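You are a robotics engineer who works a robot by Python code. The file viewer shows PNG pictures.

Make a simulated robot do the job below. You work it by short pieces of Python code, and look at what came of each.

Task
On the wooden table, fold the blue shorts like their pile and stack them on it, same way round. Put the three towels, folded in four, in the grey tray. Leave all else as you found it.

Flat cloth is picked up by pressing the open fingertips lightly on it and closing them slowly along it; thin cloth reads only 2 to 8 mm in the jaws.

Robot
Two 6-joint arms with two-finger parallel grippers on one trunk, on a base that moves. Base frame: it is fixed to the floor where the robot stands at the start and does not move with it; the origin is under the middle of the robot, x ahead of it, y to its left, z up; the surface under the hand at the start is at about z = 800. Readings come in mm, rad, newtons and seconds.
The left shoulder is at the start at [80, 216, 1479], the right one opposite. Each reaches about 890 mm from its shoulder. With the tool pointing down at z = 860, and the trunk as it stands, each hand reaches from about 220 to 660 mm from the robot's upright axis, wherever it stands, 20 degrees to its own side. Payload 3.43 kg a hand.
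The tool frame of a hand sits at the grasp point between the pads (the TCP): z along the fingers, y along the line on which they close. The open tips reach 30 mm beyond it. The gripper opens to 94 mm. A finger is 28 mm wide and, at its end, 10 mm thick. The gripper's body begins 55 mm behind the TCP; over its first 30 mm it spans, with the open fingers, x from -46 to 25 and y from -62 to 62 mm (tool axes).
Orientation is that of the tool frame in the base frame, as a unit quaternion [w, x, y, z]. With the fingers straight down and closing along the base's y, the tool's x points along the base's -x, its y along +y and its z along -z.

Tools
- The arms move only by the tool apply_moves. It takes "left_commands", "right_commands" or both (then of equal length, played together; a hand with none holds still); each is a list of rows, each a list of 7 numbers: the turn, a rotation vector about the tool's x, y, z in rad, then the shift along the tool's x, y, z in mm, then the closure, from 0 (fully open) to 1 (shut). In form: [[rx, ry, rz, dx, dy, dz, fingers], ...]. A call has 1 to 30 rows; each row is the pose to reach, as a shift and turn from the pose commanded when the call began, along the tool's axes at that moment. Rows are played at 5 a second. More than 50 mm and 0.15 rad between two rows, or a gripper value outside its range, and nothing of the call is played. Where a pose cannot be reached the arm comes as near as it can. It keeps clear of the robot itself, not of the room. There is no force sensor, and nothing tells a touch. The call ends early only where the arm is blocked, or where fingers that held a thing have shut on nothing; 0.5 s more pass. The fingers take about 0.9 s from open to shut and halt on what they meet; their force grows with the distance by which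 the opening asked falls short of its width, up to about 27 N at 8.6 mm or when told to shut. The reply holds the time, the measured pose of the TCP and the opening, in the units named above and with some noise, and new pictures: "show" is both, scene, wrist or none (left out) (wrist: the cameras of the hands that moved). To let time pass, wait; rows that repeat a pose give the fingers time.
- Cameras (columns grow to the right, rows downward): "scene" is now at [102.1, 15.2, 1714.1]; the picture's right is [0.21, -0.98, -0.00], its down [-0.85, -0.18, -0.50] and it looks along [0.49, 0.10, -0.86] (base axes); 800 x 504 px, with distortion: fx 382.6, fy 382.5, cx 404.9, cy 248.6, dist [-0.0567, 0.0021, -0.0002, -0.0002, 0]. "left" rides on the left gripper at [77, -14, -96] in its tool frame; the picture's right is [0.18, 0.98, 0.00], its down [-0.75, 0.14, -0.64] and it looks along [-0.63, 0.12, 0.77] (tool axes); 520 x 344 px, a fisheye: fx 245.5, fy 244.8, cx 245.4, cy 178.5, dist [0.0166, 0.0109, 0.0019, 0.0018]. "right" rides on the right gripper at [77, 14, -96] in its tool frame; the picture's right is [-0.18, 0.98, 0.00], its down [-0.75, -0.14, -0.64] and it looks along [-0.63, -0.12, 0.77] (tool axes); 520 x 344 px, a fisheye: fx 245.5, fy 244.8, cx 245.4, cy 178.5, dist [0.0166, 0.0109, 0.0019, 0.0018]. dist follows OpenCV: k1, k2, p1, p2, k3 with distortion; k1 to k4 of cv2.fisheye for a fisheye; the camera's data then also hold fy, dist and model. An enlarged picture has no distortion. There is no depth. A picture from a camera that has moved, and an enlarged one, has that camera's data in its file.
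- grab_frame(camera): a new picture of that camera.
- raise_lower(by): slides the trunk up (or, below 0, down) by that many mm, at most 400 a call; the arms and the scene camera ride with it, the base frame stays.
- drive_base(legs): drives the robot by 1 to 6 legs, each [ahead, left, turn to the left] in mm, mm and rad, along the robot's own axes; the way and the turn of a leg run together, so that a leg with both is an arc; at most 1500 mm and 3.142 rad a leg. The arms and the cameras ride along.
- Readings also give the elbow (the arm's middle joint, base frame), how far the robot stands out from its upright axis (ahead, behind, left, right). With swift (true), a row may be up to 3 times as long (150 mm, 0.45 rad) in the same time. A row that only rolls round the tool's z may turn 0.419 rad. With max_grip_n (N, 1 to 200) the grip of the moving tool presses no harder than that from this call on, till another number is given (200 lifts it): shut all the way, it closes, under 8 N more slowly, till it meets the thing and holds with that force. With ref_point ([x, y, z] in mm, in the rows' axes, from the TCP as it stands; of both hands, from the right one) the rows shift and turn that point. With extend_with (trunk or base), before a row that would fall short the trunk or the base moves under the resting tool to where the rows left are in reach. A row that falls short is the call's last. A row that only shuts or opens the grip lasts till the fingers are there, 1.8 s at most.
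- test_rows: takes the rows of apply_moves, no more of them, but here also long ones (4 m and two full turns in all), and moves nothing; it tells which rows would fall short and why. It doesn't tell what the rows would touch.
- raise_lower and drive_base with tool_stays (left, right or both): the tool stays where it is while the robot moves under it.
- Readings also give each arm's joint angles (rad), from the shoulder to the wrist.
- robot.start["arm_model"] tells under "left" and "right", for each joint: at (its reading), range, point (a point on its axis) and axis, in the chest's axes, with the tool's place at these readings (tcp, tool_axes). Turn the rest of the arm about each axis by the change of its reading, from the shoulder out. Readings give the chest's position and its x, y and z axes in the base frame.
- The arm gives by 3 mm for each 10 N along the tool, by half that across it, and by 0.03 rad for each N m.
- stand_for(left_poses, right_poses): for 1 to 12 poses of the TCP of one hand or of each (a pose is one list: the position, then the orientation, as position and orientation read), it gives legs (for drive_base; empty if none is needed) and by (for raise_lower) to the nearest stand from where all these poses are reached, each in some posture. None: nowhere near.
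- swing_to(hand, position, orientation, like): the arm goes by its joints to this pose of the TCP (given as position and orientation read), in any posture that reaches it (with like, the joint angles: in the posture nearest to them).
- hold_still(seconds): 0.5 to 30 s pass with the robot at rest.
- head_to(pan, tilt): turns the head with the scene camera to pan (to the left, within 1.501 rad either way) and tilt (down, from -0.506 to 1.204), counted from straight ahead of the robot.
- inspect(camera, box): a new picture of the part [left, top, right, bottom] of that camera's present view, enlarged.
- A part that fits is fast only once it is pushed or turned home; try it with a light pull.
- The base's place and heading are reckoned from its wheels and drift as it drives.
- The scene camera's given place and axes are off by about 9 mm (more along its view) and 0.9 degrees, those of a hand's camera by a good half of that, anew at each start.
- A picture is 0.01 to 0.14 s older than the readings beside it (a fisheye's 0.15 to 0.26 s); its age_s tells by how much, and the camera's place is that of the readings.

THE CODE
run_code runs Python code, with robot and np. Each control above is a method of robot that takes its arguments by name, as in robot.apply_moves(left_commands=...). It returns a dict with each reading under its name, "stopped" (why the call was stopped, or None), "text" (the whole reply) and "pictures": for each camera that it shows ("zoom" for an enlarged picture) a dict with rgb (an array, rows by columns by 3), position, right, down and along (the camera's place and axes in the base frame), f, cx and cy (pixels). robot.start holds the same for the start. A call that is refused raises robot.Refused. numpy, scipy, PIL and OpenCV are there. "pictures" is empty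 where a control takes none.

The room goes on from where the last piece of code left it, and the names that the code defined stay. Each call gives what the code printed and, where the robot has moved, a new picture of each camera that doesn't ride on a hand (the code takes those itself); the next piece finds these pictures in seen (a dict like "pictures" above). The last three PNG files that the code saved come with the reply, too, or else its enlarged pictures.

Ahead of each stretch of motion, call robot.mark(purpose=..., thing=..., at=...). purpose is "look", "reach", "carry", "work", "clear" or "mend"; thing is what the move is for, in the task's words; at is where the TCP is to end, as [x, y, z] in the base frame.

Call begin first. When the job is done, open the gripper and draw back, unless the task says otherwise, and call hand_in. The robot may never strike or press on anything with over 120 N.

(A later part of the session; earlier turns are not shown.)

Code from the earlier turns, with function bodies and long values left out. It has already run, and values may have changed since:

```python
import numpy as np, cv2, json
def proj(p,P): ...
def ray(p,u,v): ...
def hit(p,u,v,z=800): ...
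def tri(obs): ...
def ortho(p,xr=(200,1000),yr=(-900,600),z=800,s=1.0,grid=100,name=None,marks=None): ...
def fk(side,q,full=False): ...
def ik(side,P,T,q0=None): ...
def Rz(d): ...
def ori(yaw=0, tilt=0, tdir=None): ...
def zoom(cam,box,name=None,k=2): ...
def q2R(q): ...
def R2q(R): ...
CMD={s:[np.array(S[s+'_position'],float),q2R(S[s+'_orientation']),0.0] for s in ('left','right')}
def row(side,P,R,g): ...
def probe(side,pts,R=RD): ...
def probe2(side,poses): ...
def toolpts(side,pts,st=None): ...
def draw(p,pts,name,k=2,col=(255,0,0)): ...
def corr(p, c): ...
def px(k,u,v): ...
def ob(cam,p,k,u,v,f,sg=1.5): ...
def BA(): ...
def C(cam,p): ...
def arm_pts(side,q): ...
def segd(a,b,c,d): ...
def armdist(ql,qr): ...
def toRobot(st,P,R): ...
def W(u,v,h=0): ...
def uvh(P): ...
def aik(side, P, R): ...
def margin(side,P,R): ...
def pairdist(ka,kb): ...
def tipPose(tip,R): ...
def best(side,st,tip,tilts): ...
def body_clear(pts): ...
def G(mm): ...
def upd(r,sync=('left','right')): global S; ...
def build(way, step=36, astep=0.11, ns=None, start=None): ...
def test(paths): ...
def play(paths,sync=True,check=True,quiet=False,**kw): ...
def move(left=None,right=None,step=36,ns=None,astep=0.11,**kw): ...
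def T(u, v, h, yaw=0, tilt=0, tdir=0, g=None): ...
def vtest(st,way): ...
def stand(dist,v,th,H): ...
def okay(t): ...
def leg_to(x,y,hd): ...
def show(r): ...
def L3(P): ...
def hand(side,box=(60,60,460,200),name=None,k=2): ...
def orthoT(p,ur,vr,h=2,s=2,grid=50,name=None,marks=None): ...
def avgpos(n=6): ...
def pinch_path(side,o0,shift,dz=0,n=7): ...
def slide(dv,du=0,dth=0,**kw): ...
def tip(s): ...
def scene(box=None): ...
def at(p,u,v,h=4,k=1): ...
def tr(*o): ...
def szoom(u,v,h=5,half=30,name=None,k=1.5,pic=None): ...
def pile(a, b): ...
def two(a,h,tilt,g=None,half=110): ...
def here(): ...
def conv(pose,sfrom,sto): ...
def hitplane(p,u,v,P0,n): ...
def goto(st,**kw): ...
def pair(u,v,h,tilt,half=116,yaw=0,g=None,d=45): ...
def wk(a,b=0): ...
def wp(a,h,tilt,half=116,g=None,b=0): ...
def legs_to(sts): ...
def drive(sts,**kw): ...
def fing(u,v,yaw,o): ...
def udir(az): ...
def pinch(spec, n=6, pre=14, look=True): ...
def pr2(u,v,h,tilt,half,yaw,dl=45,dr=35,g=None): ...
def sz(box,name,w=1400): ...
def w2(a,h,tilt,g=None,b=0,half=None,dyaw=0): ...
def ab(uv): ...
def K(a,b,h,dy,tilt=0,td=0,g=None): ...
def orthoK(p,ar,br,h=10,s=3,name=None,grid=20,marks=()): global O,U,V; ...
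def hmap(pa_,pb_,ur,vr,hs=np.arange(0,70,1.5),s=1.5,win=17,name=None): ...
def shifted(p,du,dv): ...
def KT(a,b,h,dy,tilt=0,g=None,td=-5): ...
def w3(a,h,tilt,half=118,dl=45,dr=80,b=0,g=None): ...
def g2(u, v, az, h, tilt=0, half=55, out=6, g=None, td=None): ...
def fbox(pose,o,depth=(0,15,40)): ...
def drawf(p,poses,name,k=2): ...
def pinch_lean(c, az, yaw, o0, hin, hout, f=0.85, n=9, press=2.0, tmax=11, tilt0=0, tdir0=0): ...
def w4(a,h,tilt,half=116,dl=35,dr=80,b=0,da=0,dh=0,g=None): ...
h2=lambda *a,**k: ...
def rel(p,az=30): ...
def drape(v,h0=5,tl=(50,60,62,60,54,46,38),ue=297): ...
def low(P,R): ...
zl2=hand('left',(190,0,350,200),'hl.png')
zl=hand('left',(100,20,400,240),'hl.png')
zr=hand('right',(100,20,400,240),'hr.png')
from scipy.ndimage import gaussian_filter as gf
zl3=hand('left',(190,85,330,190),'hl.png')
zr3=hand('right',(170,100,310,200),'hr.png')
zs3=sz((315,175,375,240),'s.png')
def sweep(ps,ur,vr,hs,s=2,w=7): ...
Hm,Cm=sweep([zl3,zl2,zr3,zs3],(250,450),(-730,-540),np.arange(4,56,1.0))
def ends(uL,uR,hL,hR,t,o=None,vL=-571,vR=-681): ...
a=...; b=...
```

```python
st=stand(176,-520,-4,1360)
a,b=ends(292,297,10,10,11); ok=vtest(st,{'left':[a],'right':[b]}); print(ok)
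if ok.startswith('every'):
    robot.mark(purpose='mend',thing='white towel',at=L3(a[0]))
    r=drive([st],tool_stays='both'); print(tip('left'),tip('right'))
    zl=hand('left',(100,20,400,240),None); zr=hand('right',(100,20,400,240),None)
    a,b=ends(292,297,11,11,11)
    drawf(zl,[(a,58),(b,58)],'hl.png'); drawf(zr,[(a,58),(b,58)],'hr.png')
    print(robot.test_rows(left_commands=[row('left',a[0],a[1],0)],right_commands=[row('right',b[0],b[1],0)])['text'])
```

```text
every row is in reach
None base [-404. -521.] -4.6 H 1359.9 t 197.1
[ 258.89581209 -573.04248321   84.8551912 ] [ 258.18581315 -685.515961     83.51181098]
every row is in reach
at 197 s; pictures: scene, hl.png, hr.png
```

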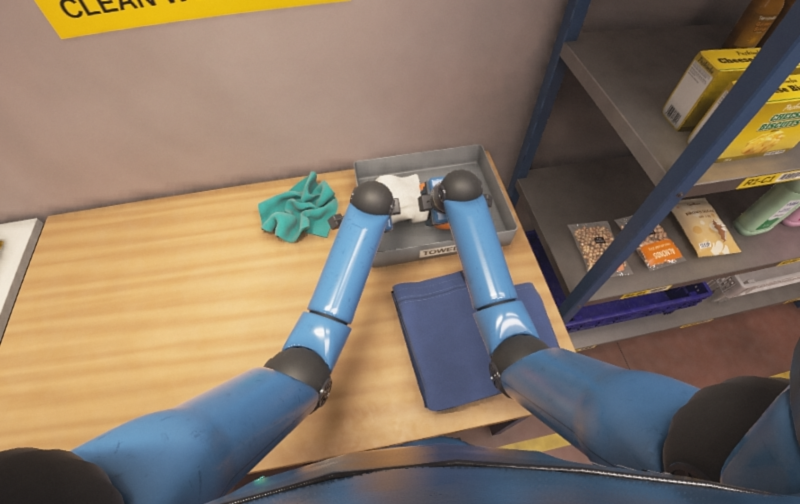

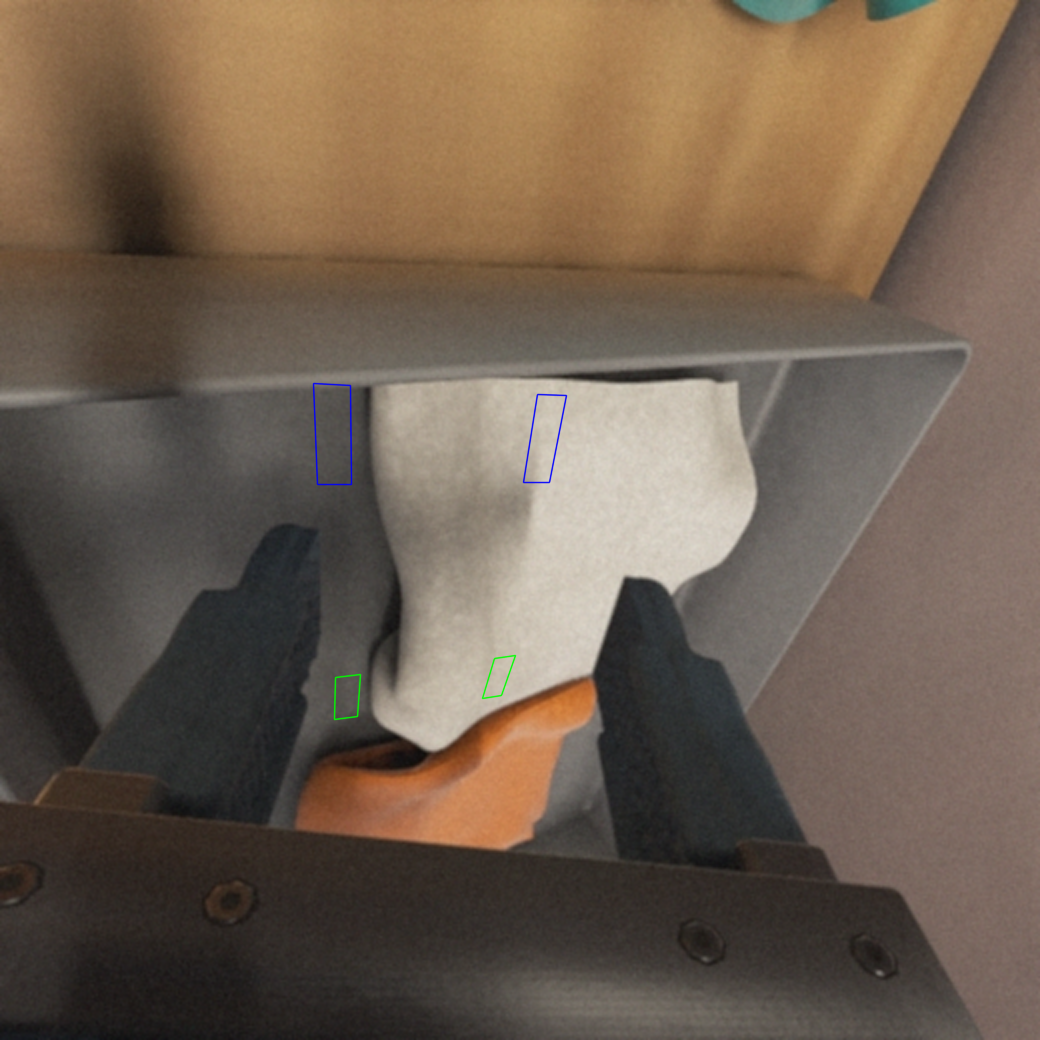

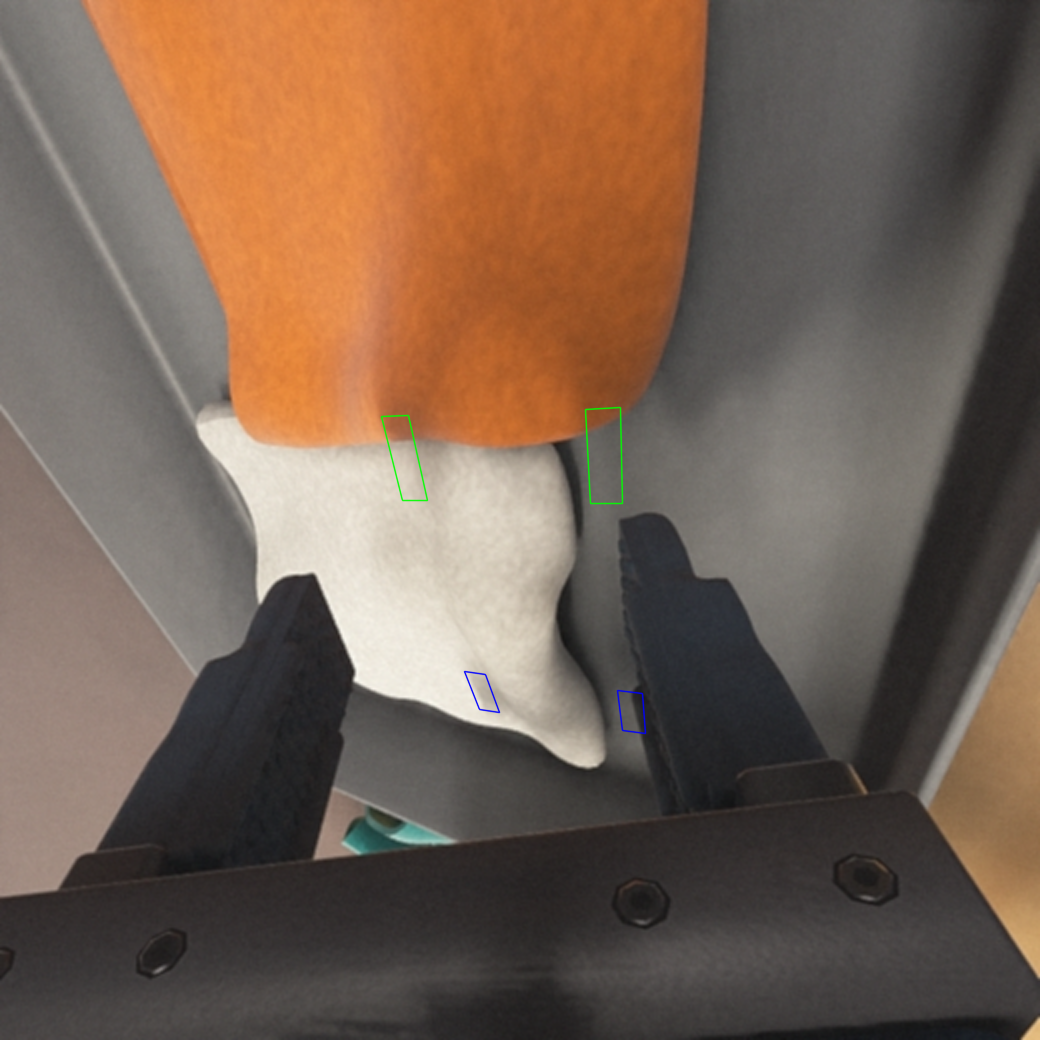

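```python
for s in CMD: CMD[s][2]=G(56)
A=[ends(286,291,48,48,17),ends(291,297,12,12,11)]
r=move(left=[a[0] for a in A],right=[a[1] for a in A],step=20,ns=[0,3],sync=False); print(tip('left'),tip('right'))
zl=hand('left',(130,60,380,230),'hl.png'); zr=hand('right',(130,60,380,230),'hr.png'); zs=sz((360,165,460,235),'s.png')
```

```text
left rows 6 uvh [ 285.9 -568.3   43.4] err [ 0.5 -0.5  2.1] ang 0.005 open 56.5 t 198.9
right rows 6 uvh [ 291.4 -683.7   43.6] err [0.1 0.4 2.3] ang 0.006 open 55.9 t 198.9
[ 291.57564348 -571.51814793   14.12463565] [ 297.19338827 -680.45405317   14.34809315]
at 199 s; pictures: scene, hl.png, hr.png, s.png
```

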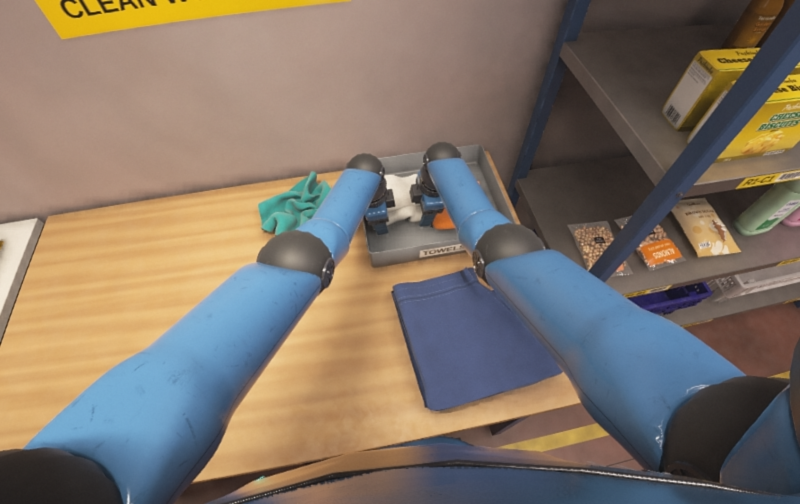

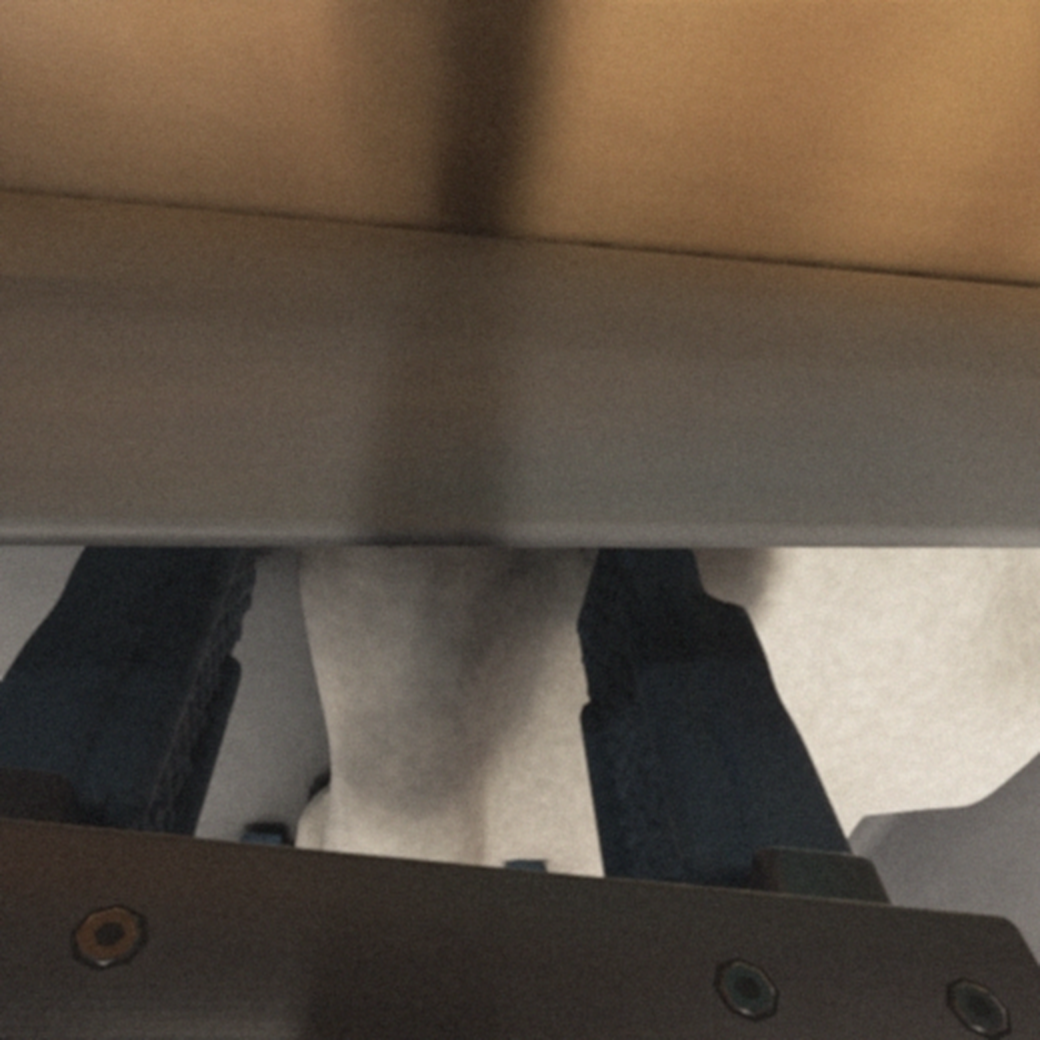

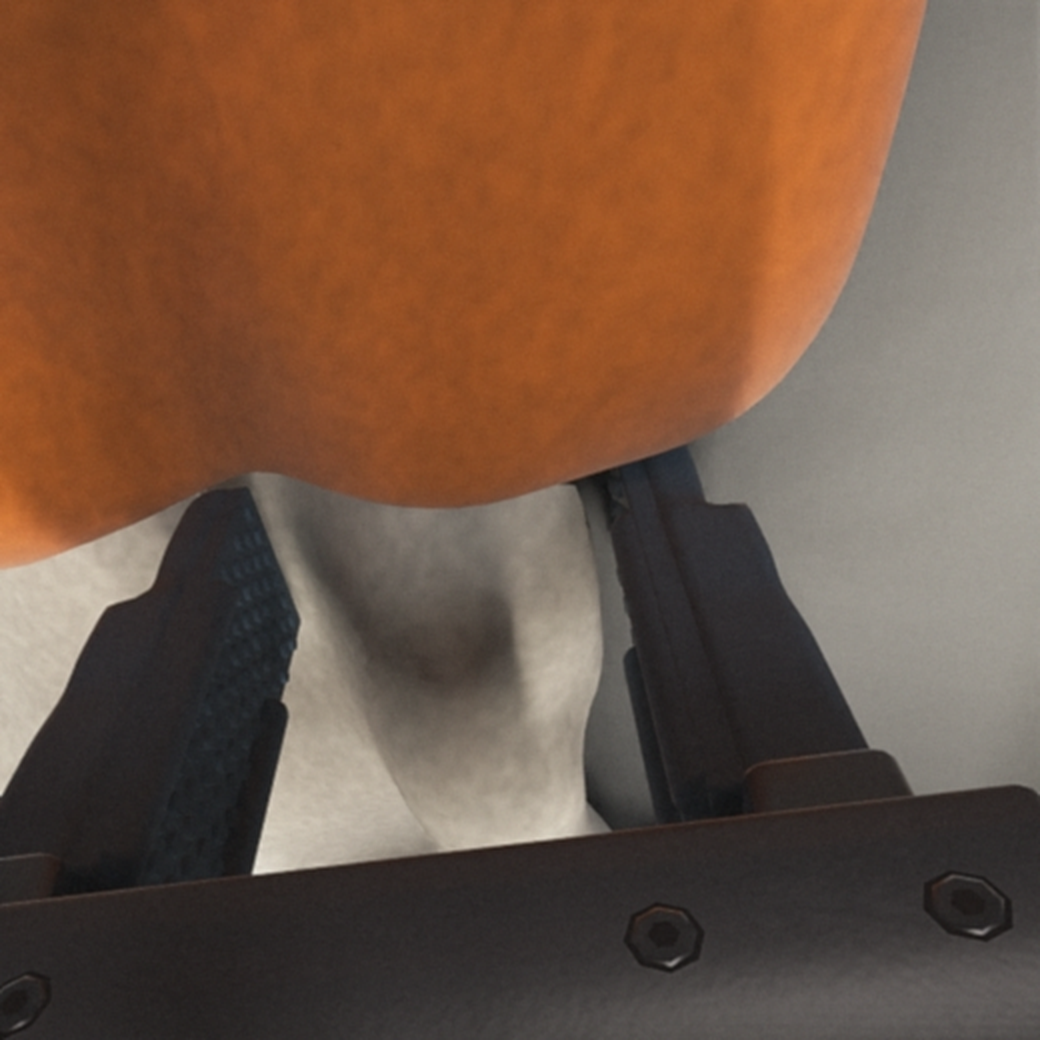

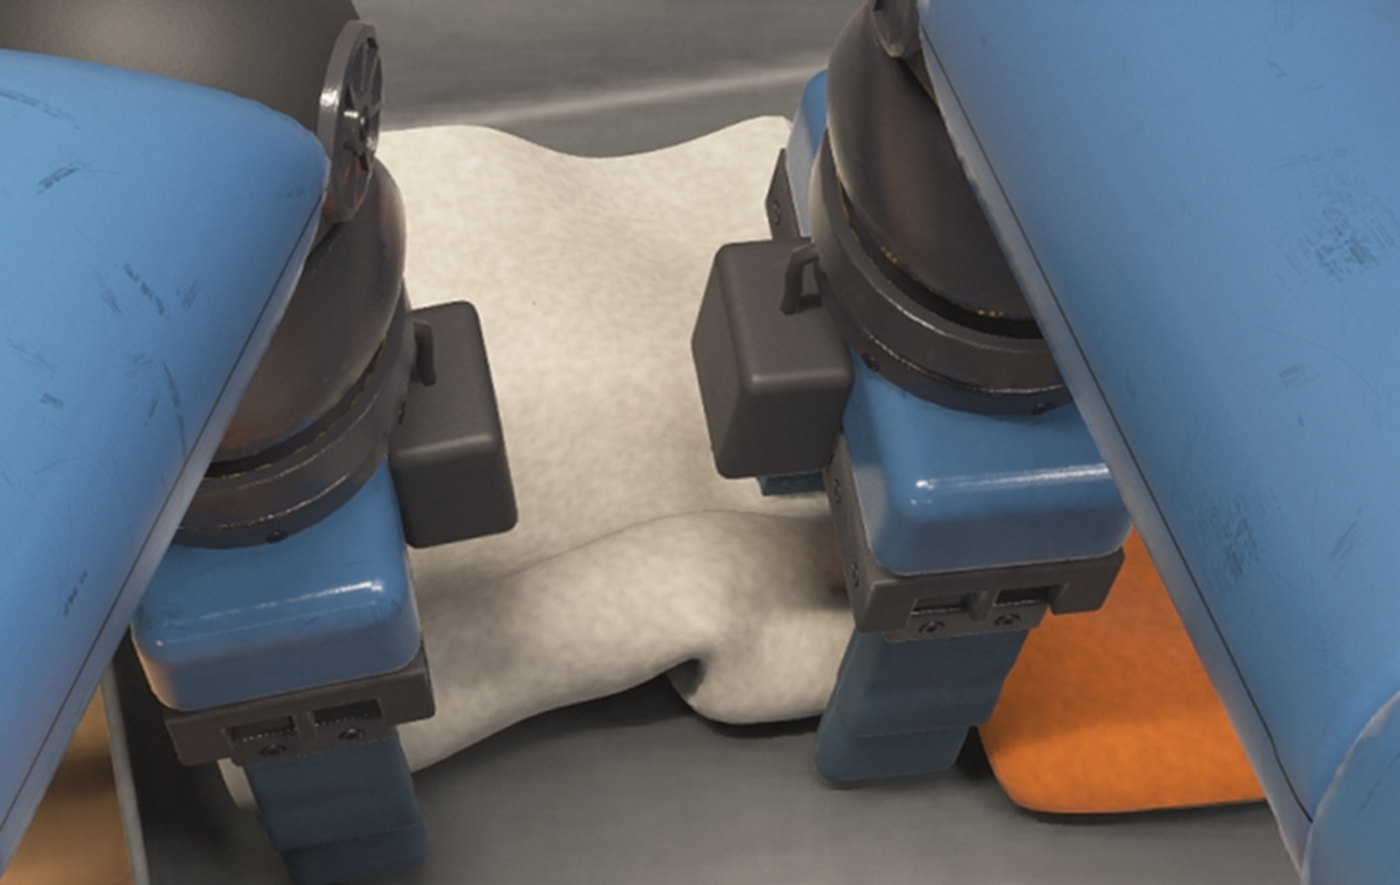

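```python
for h in (20,30,40): print(h,at(zr,430,505,h,2),at(zr,600,472,h,2))
clr=at(zr,430,505,25,2)[1]
if clr<-697:
    robot.mark(purpose='mend',thing='white towel',at=L3(CMD['left'][0]))
    r=play({'left':pinch_path('left',56,udir(180)*3,0.5,7),'right':pinch_path('right',56,udir(180)*3,0.5,7)},sync=False)
    zl=hand('left',(130,60,380,230),'hl.png'); zr=hand('right',(130,60,380,230),'hr.png'); zs=sz((360,165,460,235),'s.png')
```

```text
20 [ 296. -692.   20.] [ 270. -696.   20.]
30 [ 292. -699.   30.] [ 269. -703.   30.]
40 [ 288. -707.   40.] [ 268. -710.   40.]
at 199 s; pictures: none, as the robot has not moved
```

```python
robot.mark(purpose='mend',thing='white towel',at=L3(CMD['left'][0]))
r=play({'left':pinch_path('left',56,udir(180)*3,0.5,7),'right':pinch_path('right',56,udir(180)*3+udir(90)*2,0.5,7)},sync=False)
zl=hand('left',(130,60,380,230),'hl.png'); zr=hand('right',(130,60,380,230),'hr.png'); zs=sz((360,165,460,235),'s.png')
```

```text
left rows 8 uvh [ 284.1 -568.3   45.7] err [ 1.7 -0.6  3.9] ang 0.011 open 12.2 t 204.2
right rows 8 uvh [ 288.5 -682.1   44.1] err [0.2 0.  2.3] ang 0.008 open 12.4 t 204.2
at 204 s; pictures: scene, hl.png, hr.png, s.png
```

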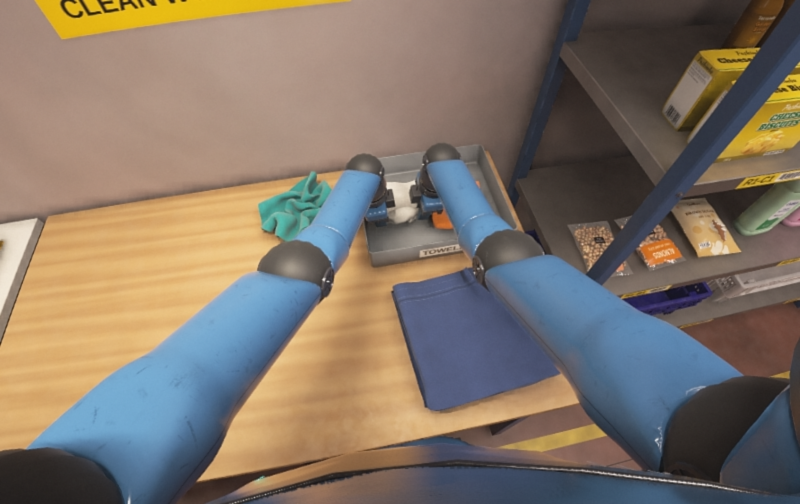

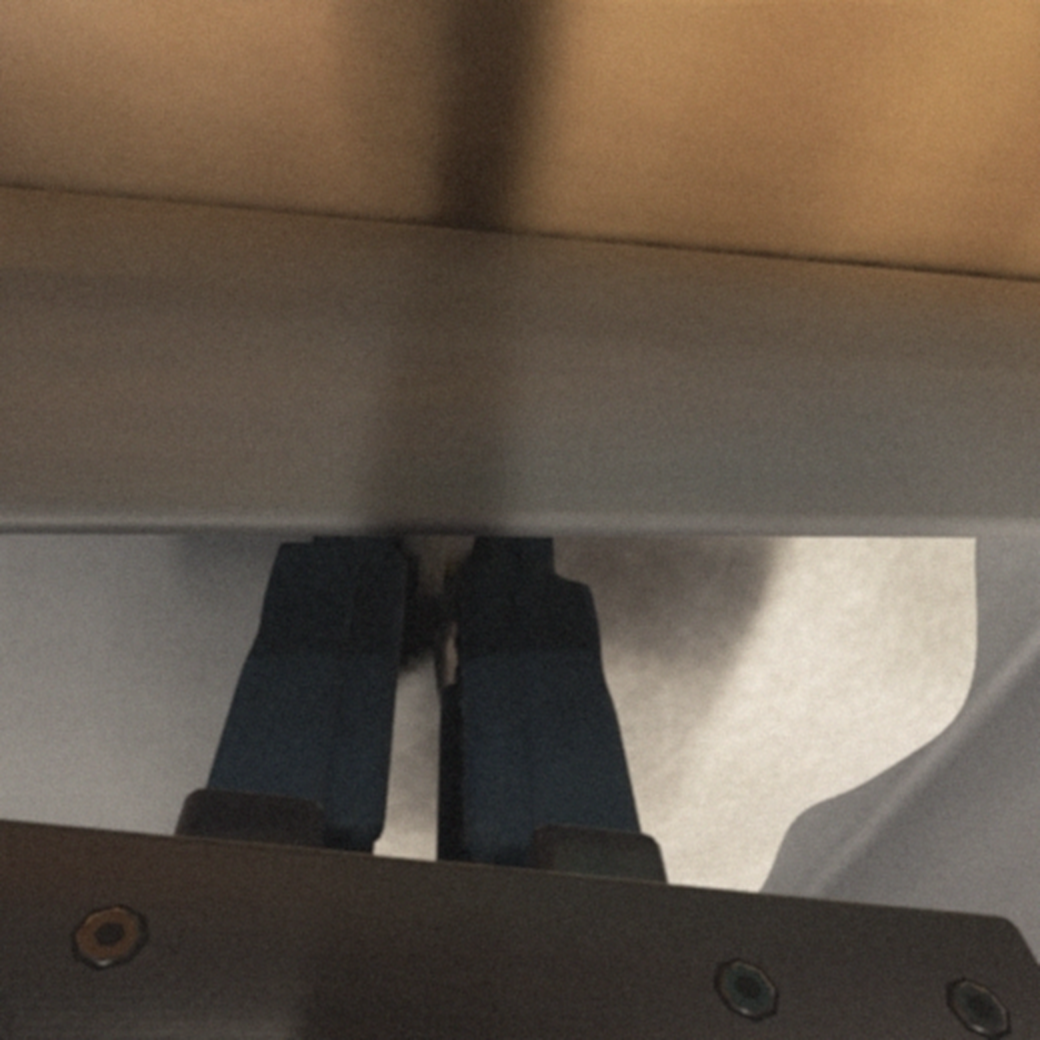

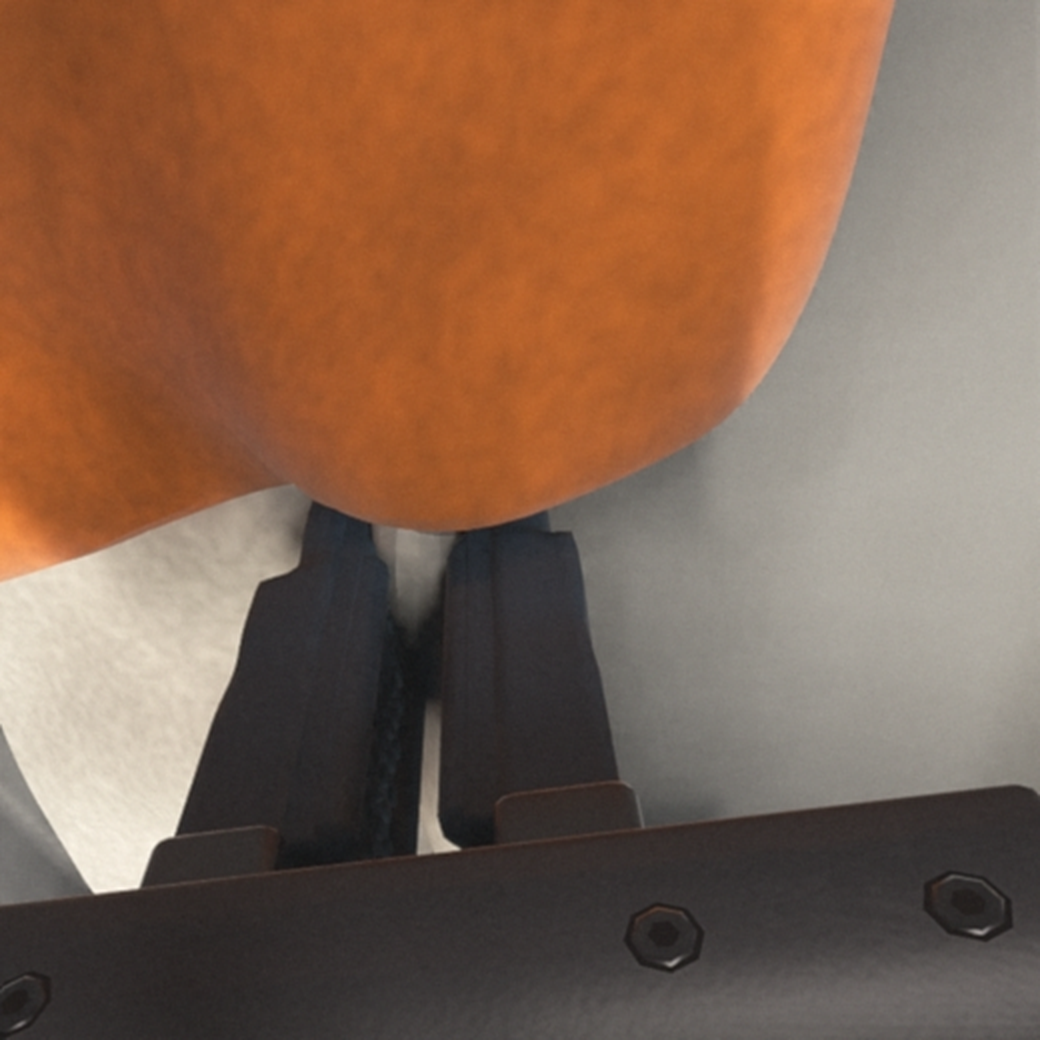

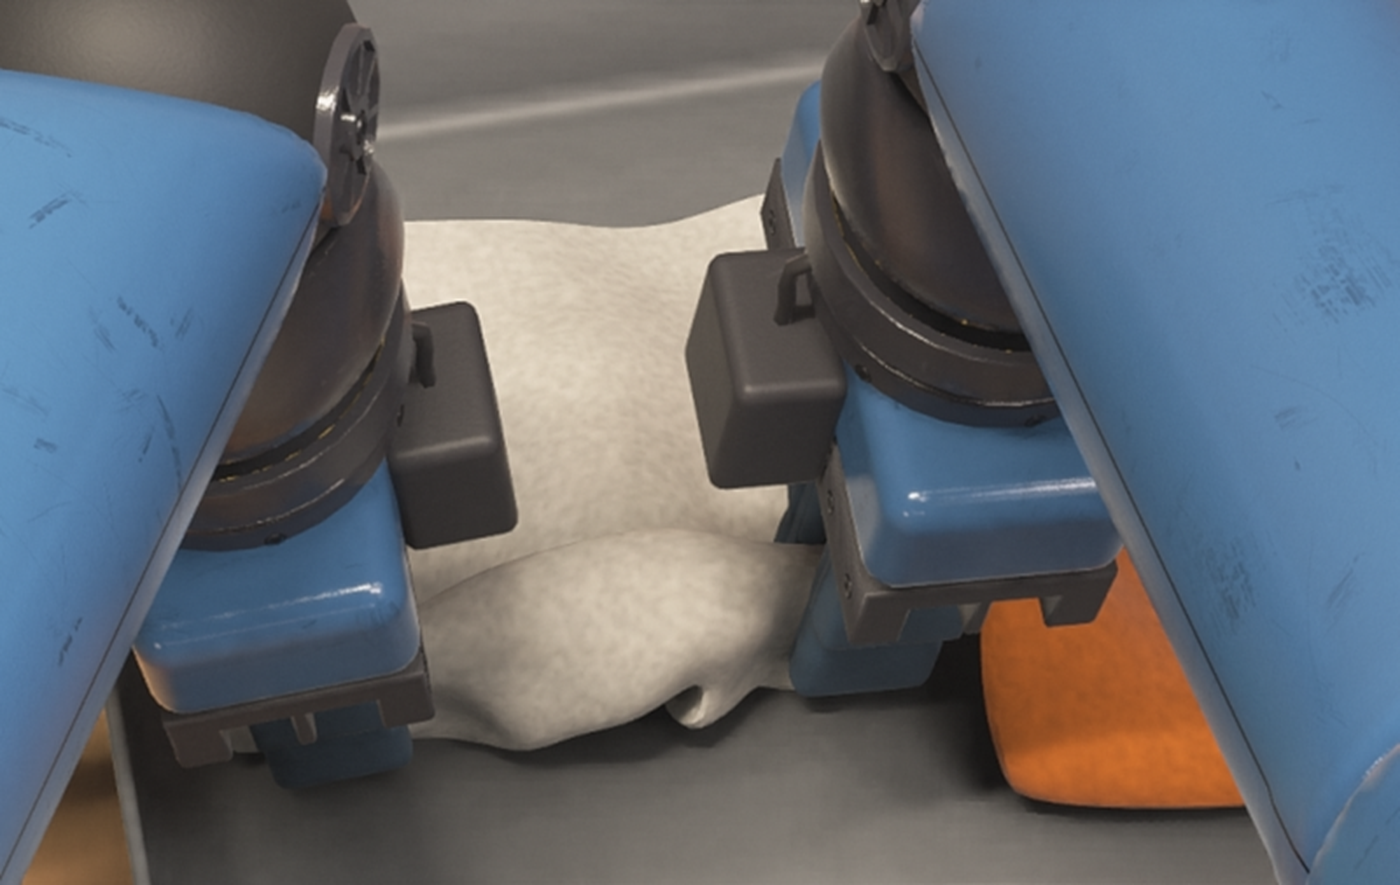

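```python
A=[ends(288,292,40,40,16,vL=-564,vR=-672),ends(300,302,105,105,32,vL=-554,vR=-668),ends(340,340,175,175,52,vL=-552,vR=-670)]
robot.mark(purpose='mend',thing='white towel',at=L3(A[-1][0][0]))
r=move(left=[a[0] for a in A],right=[a[1] for a in A],step=24); print(tip('left'),tip('right'))
zl=hand('left',(80,40,380,260),'hl.png'); zr=hand('right',(130,40,430,260),'hr.png'); zs=sz((340,130,500,250),'s.png')
```

```text
left rows 9 uvh [ 315.9 -551.   194.3] err [-0.8 -2.   0.9] ang 0.007 open 10.7 t 206.4
right rows 9 uvh [ 316.2 -670.6  194.2] err [-0.1  2.6  0.8] ang 0.010 open 12.0 t 206.4
[ 339.34299731 -554.26272349  175.85304094] [ 339.53877498 -667.21834165  175.68994554]
at 208 s; pictures: scene, hl.png, hr.png, s.png
```

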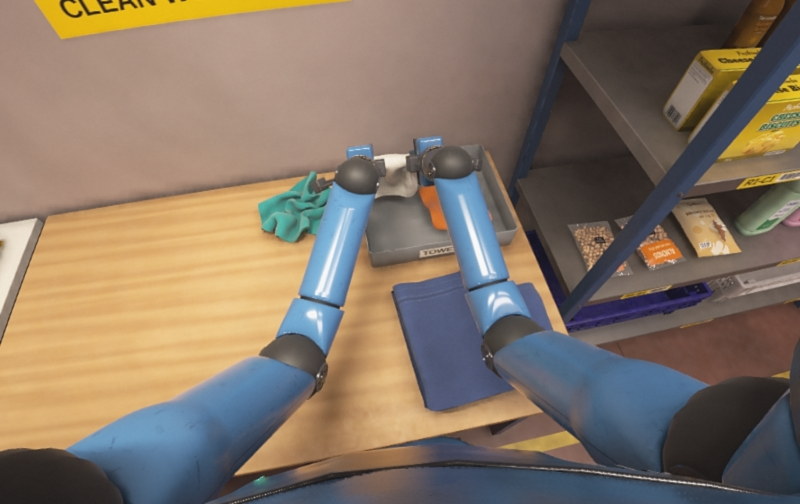

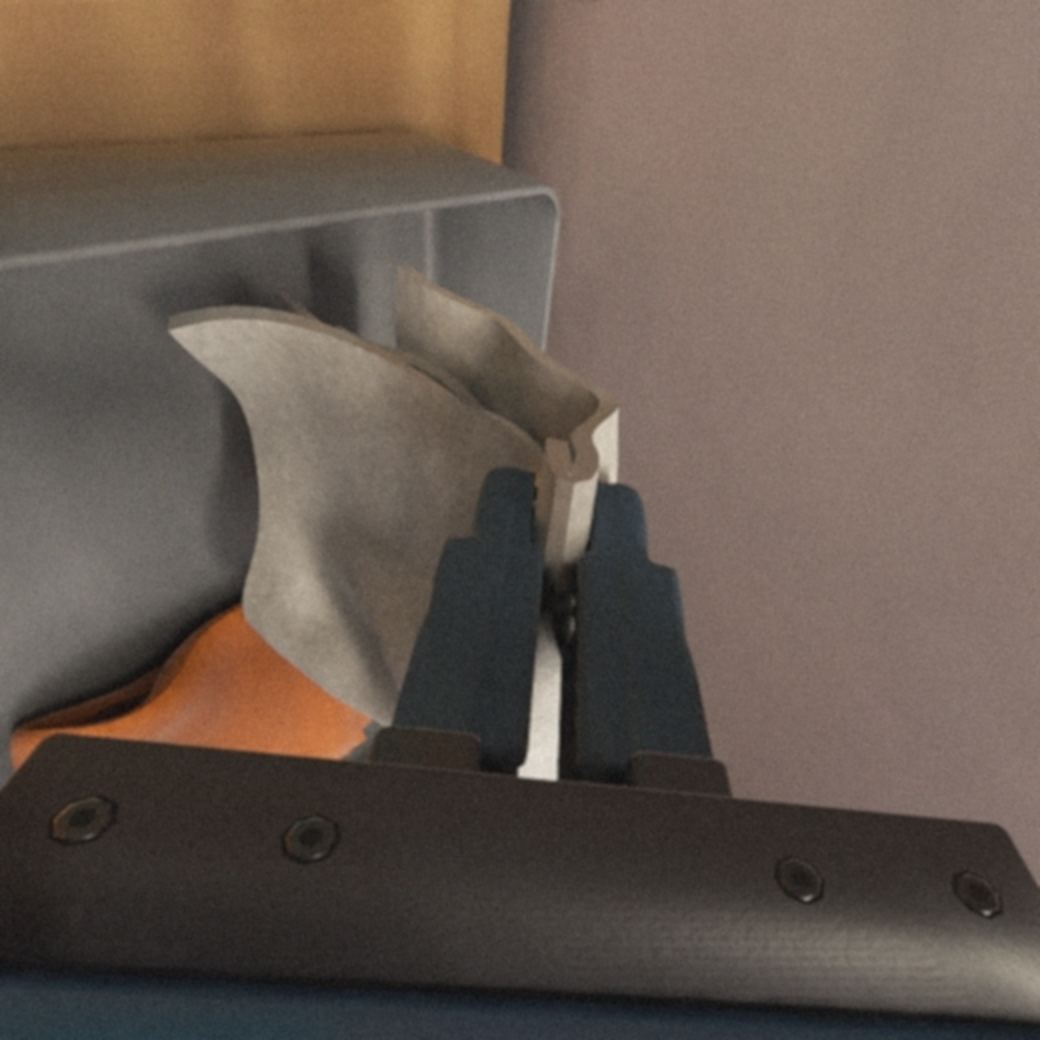

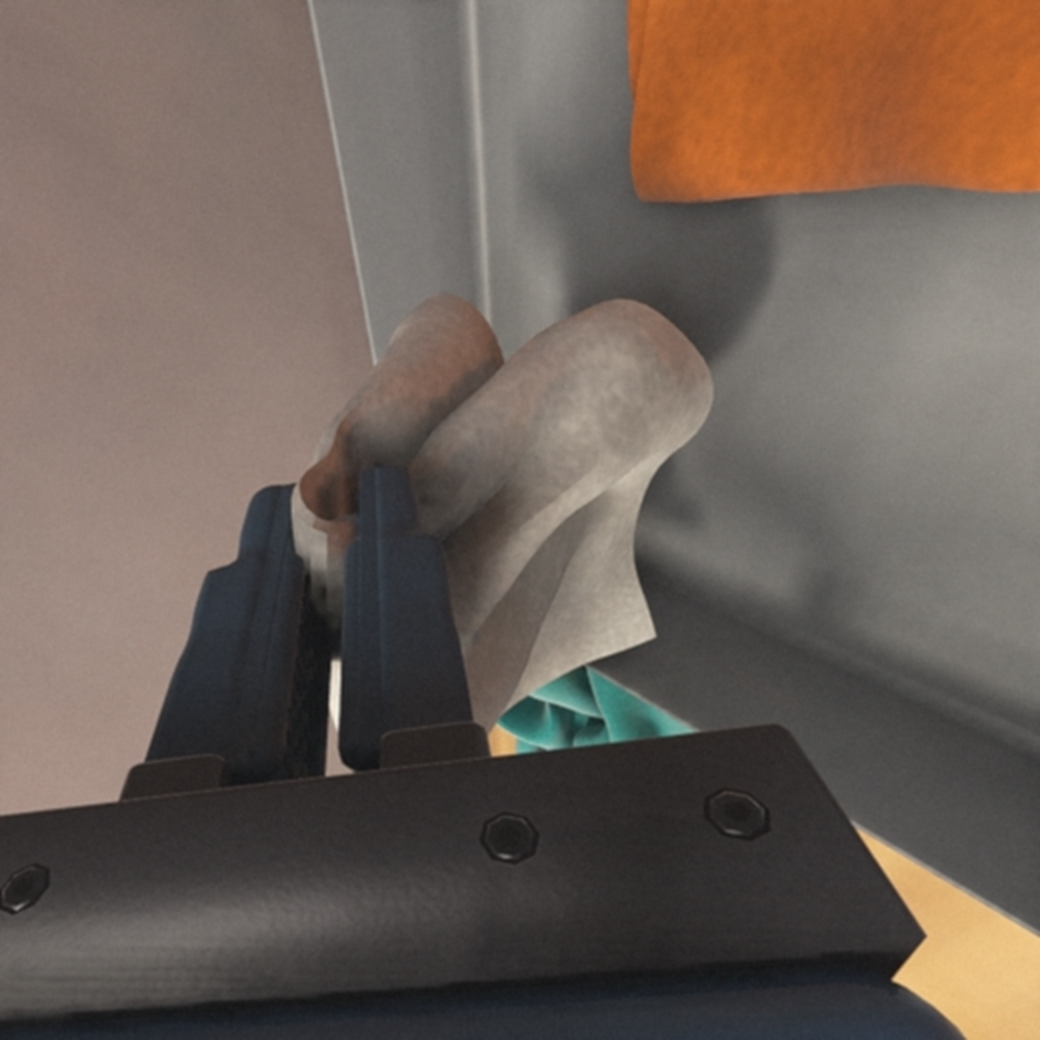

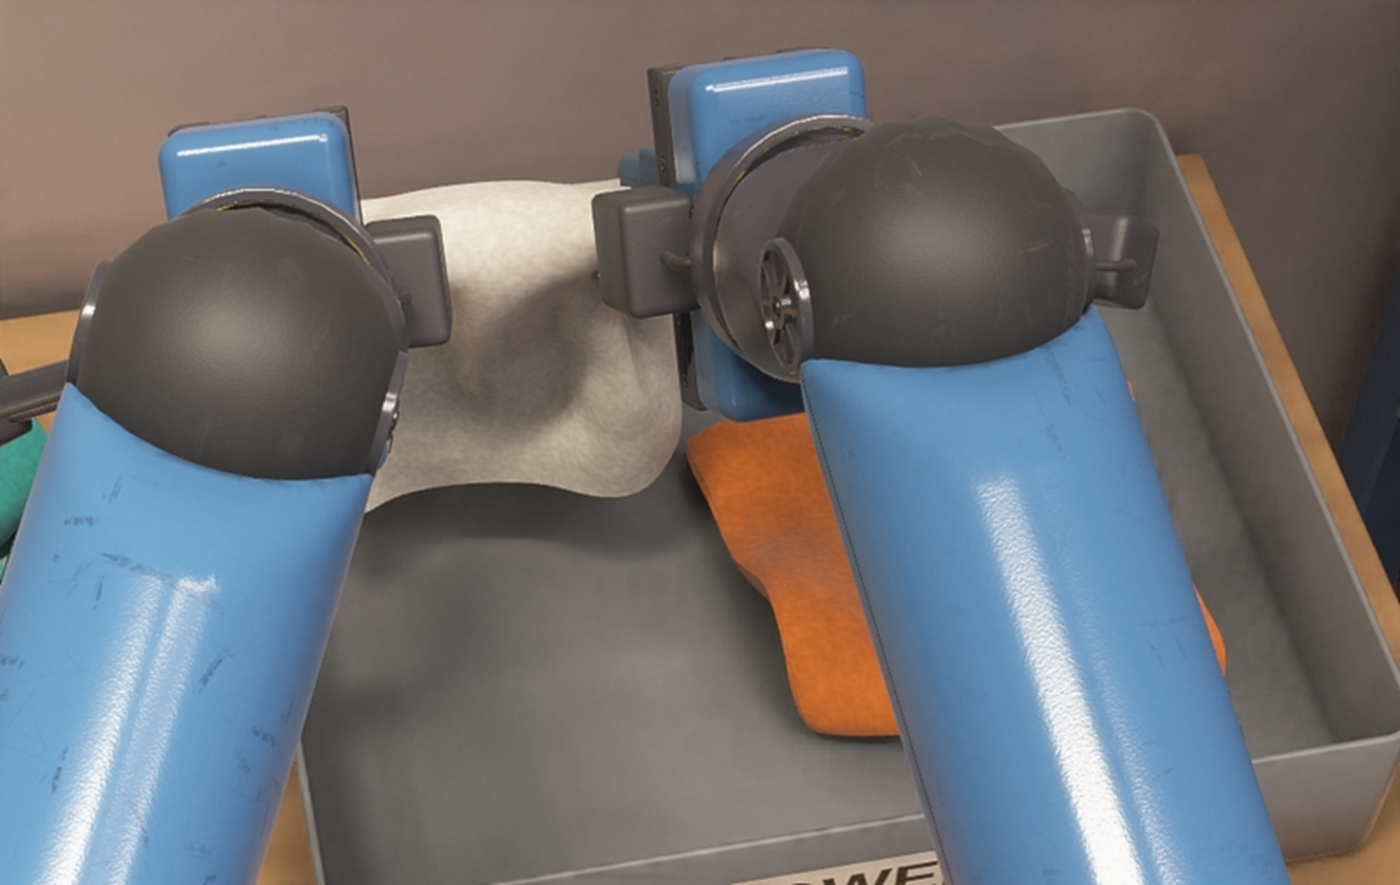

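```python
for nm,o in [('near-left',[(zl,2,170,328),(zr,2,656,637)]),('near-right',[(zl,2,244,608),(zr,2,705,365),(zs,1.75,620,497)]),('near-right2',[(zr,2,630,298),(zs,1.75,680,430)])]:
    p=tr(*o); print(nm,p,rel(p[0],0))
for h in (30,40,50,60): print(h,'far-left',rel(at(zl,400,268,h,2),0),'far-right',rel(at(zr,450,293,h,2),0),'near-right',rel(at(zr,630,298,h,2),0),rel(at(zs,680,440,h,1.75),0),rel(at(zs,500,483,h,1.75),0))
zl2=hand('left',(120,80,280,220),'hl.png'); zr2=hand('right',(200,90,350,240),'hr.png'); zs2=sz((370,150,430,205),'s.png')
```

```text
near-left (array([ 321.5, -552.3,   59.2]), array([1.2, 1.2])) [ -18.   58. -117.]
near-right (array([ 324.2, -655.7,   53.7]), array([3.2, 4.1, 4. ])) [ -15.  -45. -122.]
near-right2 (array([ 346. , -676.4,   61.1]), array([2.7, 2.7])) [   7.  -66. -115.]
30 far-left [  80.   51. -146.] far-right [ 116.  -39. -146.] near-right [  30.  -50. -146.] [  26.  -71. -146.] [  17.   -3. -146.]
40 far-left [  71.   55. -136.] far-right [ 105.  -44. -136.] near-right [  24.  -54. -136.] [  17.  -69. -136.] [   9.   -2. -136.]
50 far-left [  63.   59. -126.] far-right [  94.  -49. -126.] near-right [  17.  -59. -126.] [   9.  -67. -126.] [  -0.   -1. -126.]
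60 far-left [  55.   64. -116.] far-right [  83.  -54. -116.] near-right [  11.  -63. -116.] [  -0.  -65. -116.] [  -8.   -0. -116.]
at 208 s; pictures: hl.png, hr.png, s.png
```

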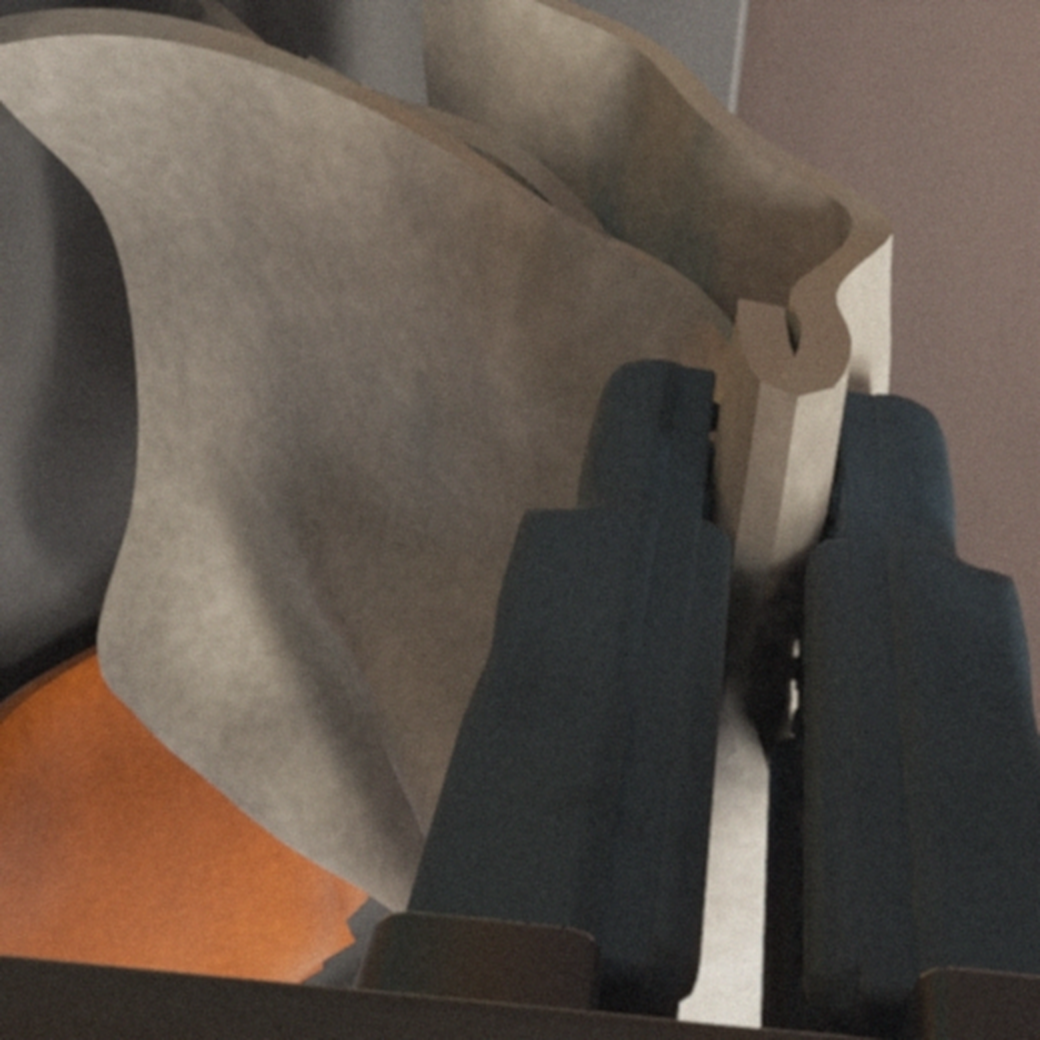

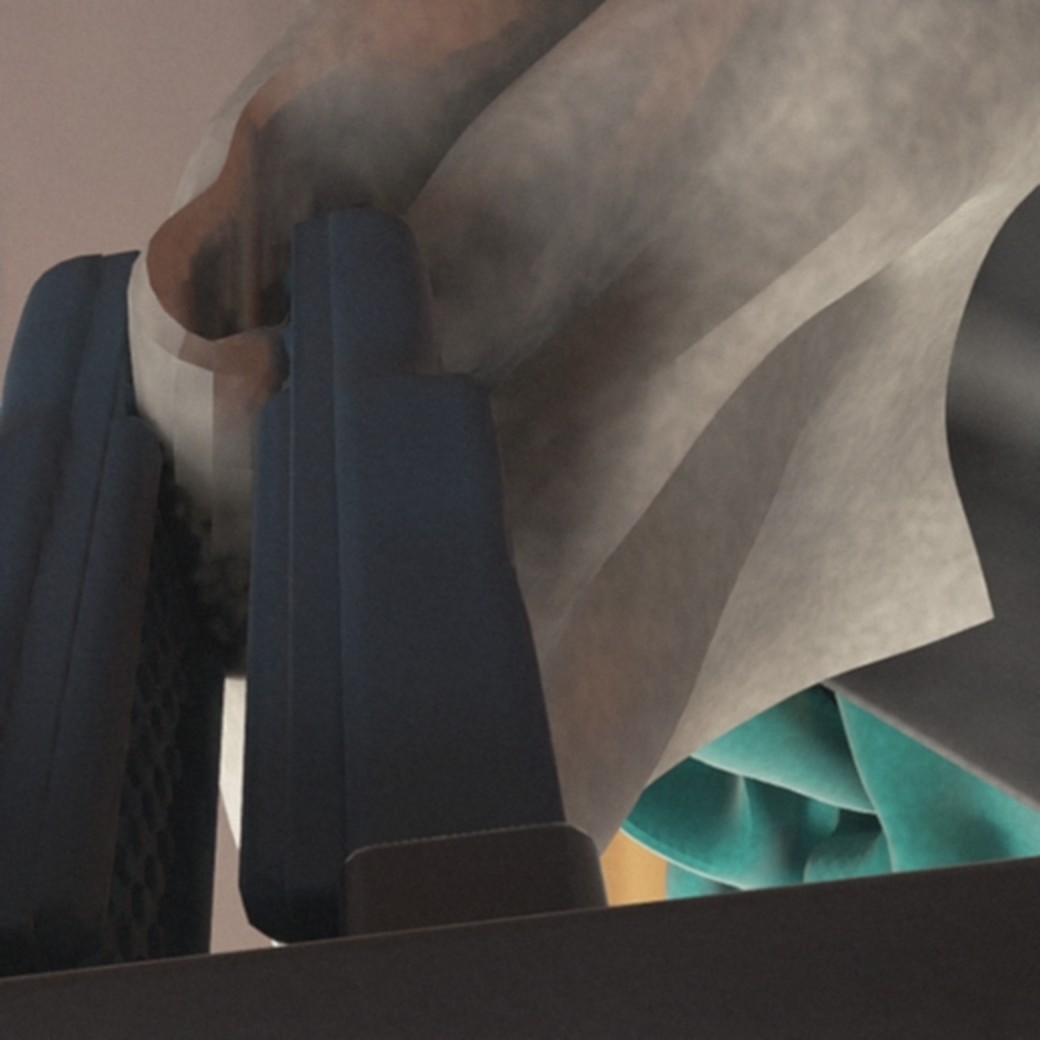

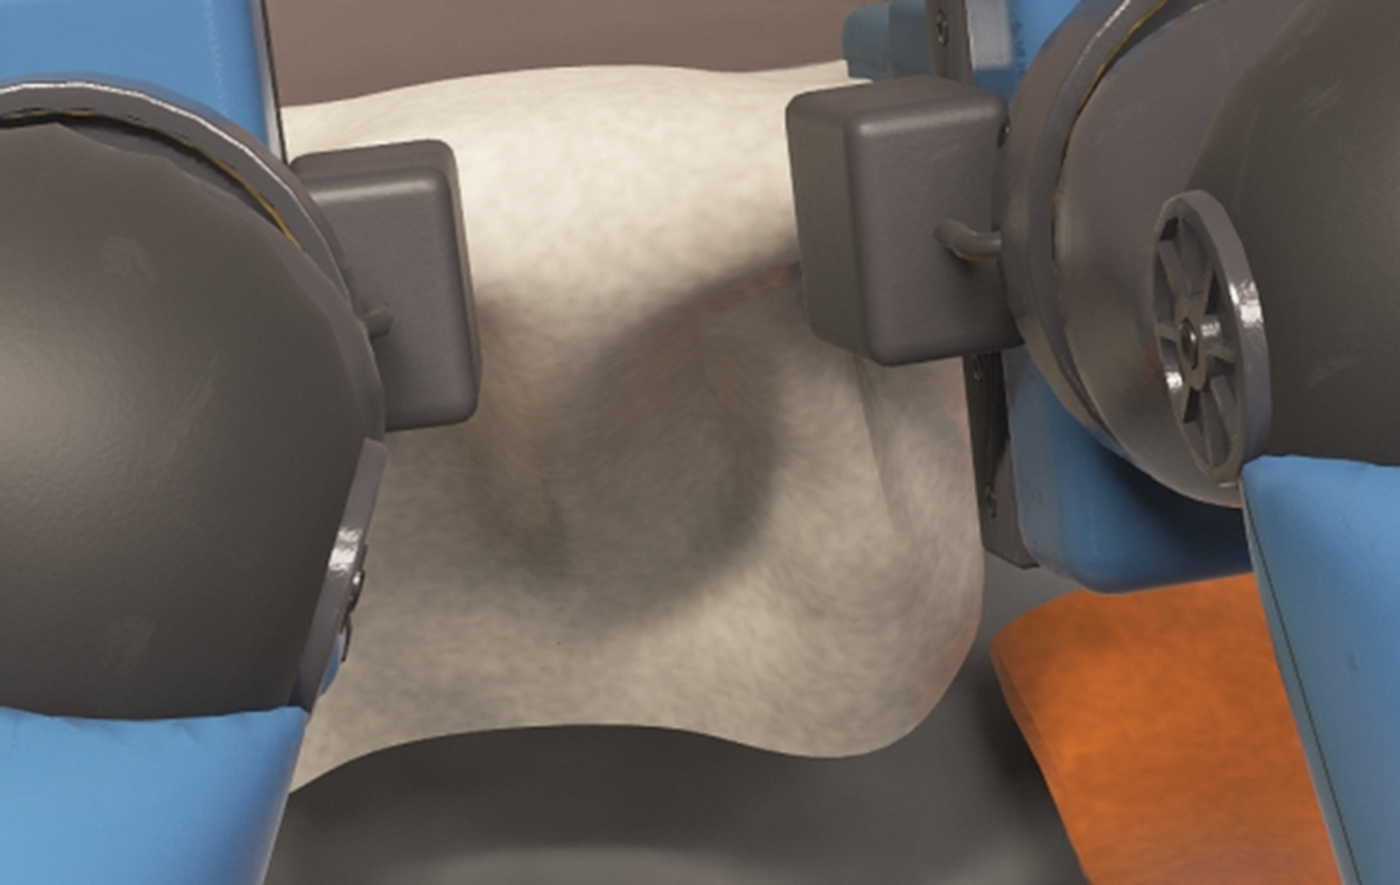

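```python
h3=lambda u,h,t,v=-620,g=None: g2(u,v,0,h,t,half=56,g=g)
A=[h3(392,168,62,-616),h3(418,146,66,-618),h3(406,129,66),h3(376,116,62),h3(336,92,52),h3(303,62,41)]
way={'left':[a[0] for a in A],'right':[a[1] for a in A]}
pa=build(way,step=20); t=test(pa); print(okay(t),len(pa['left']))
for e in pa['left'][-4:]: print(sorted([q.tolist() for q in low(e[0],e[1])],key=lambda q:q[2])[:2])
if okay(t):
    robot.mark(purpose='mend',thing='white towel',at=L3(h3(268,27,24)[0][0]))
    r=play(pa)
    zl=hand('left',(80,40,380,260),'hl.png'); zr=hand('right',(130,40,430,260),'hr.png'); zs=sz((340,140,500,250),'s.png')
else: print(t)
```

```text
True 13
[[247.0, -530.0, 96.0], [241.0, -601.0, 100.0]]
[[233.0, -530.0, 94.0], [227.0, -601.0, 98.0]]
[[214.0, -530.0, 88.0], [209.0, -601.0, 93.0]]
[[202.0, -530.0, 83.0], [198.0, -601.0, 89.0]]
left rows 13 uvh [ 284.7 -560.5   84.4] err [ 1.3  0.3 -0.1] ang 0.010 open 10.5 t 211.2
right rows 13 uvh [ 284.3 -679.9   84.6] err [ 0.9 -0.9  0.1] ang 0.020 open 11.8 t 211.2
at 214 s; pictures: scene, hl.png, hr.png, s.png
```

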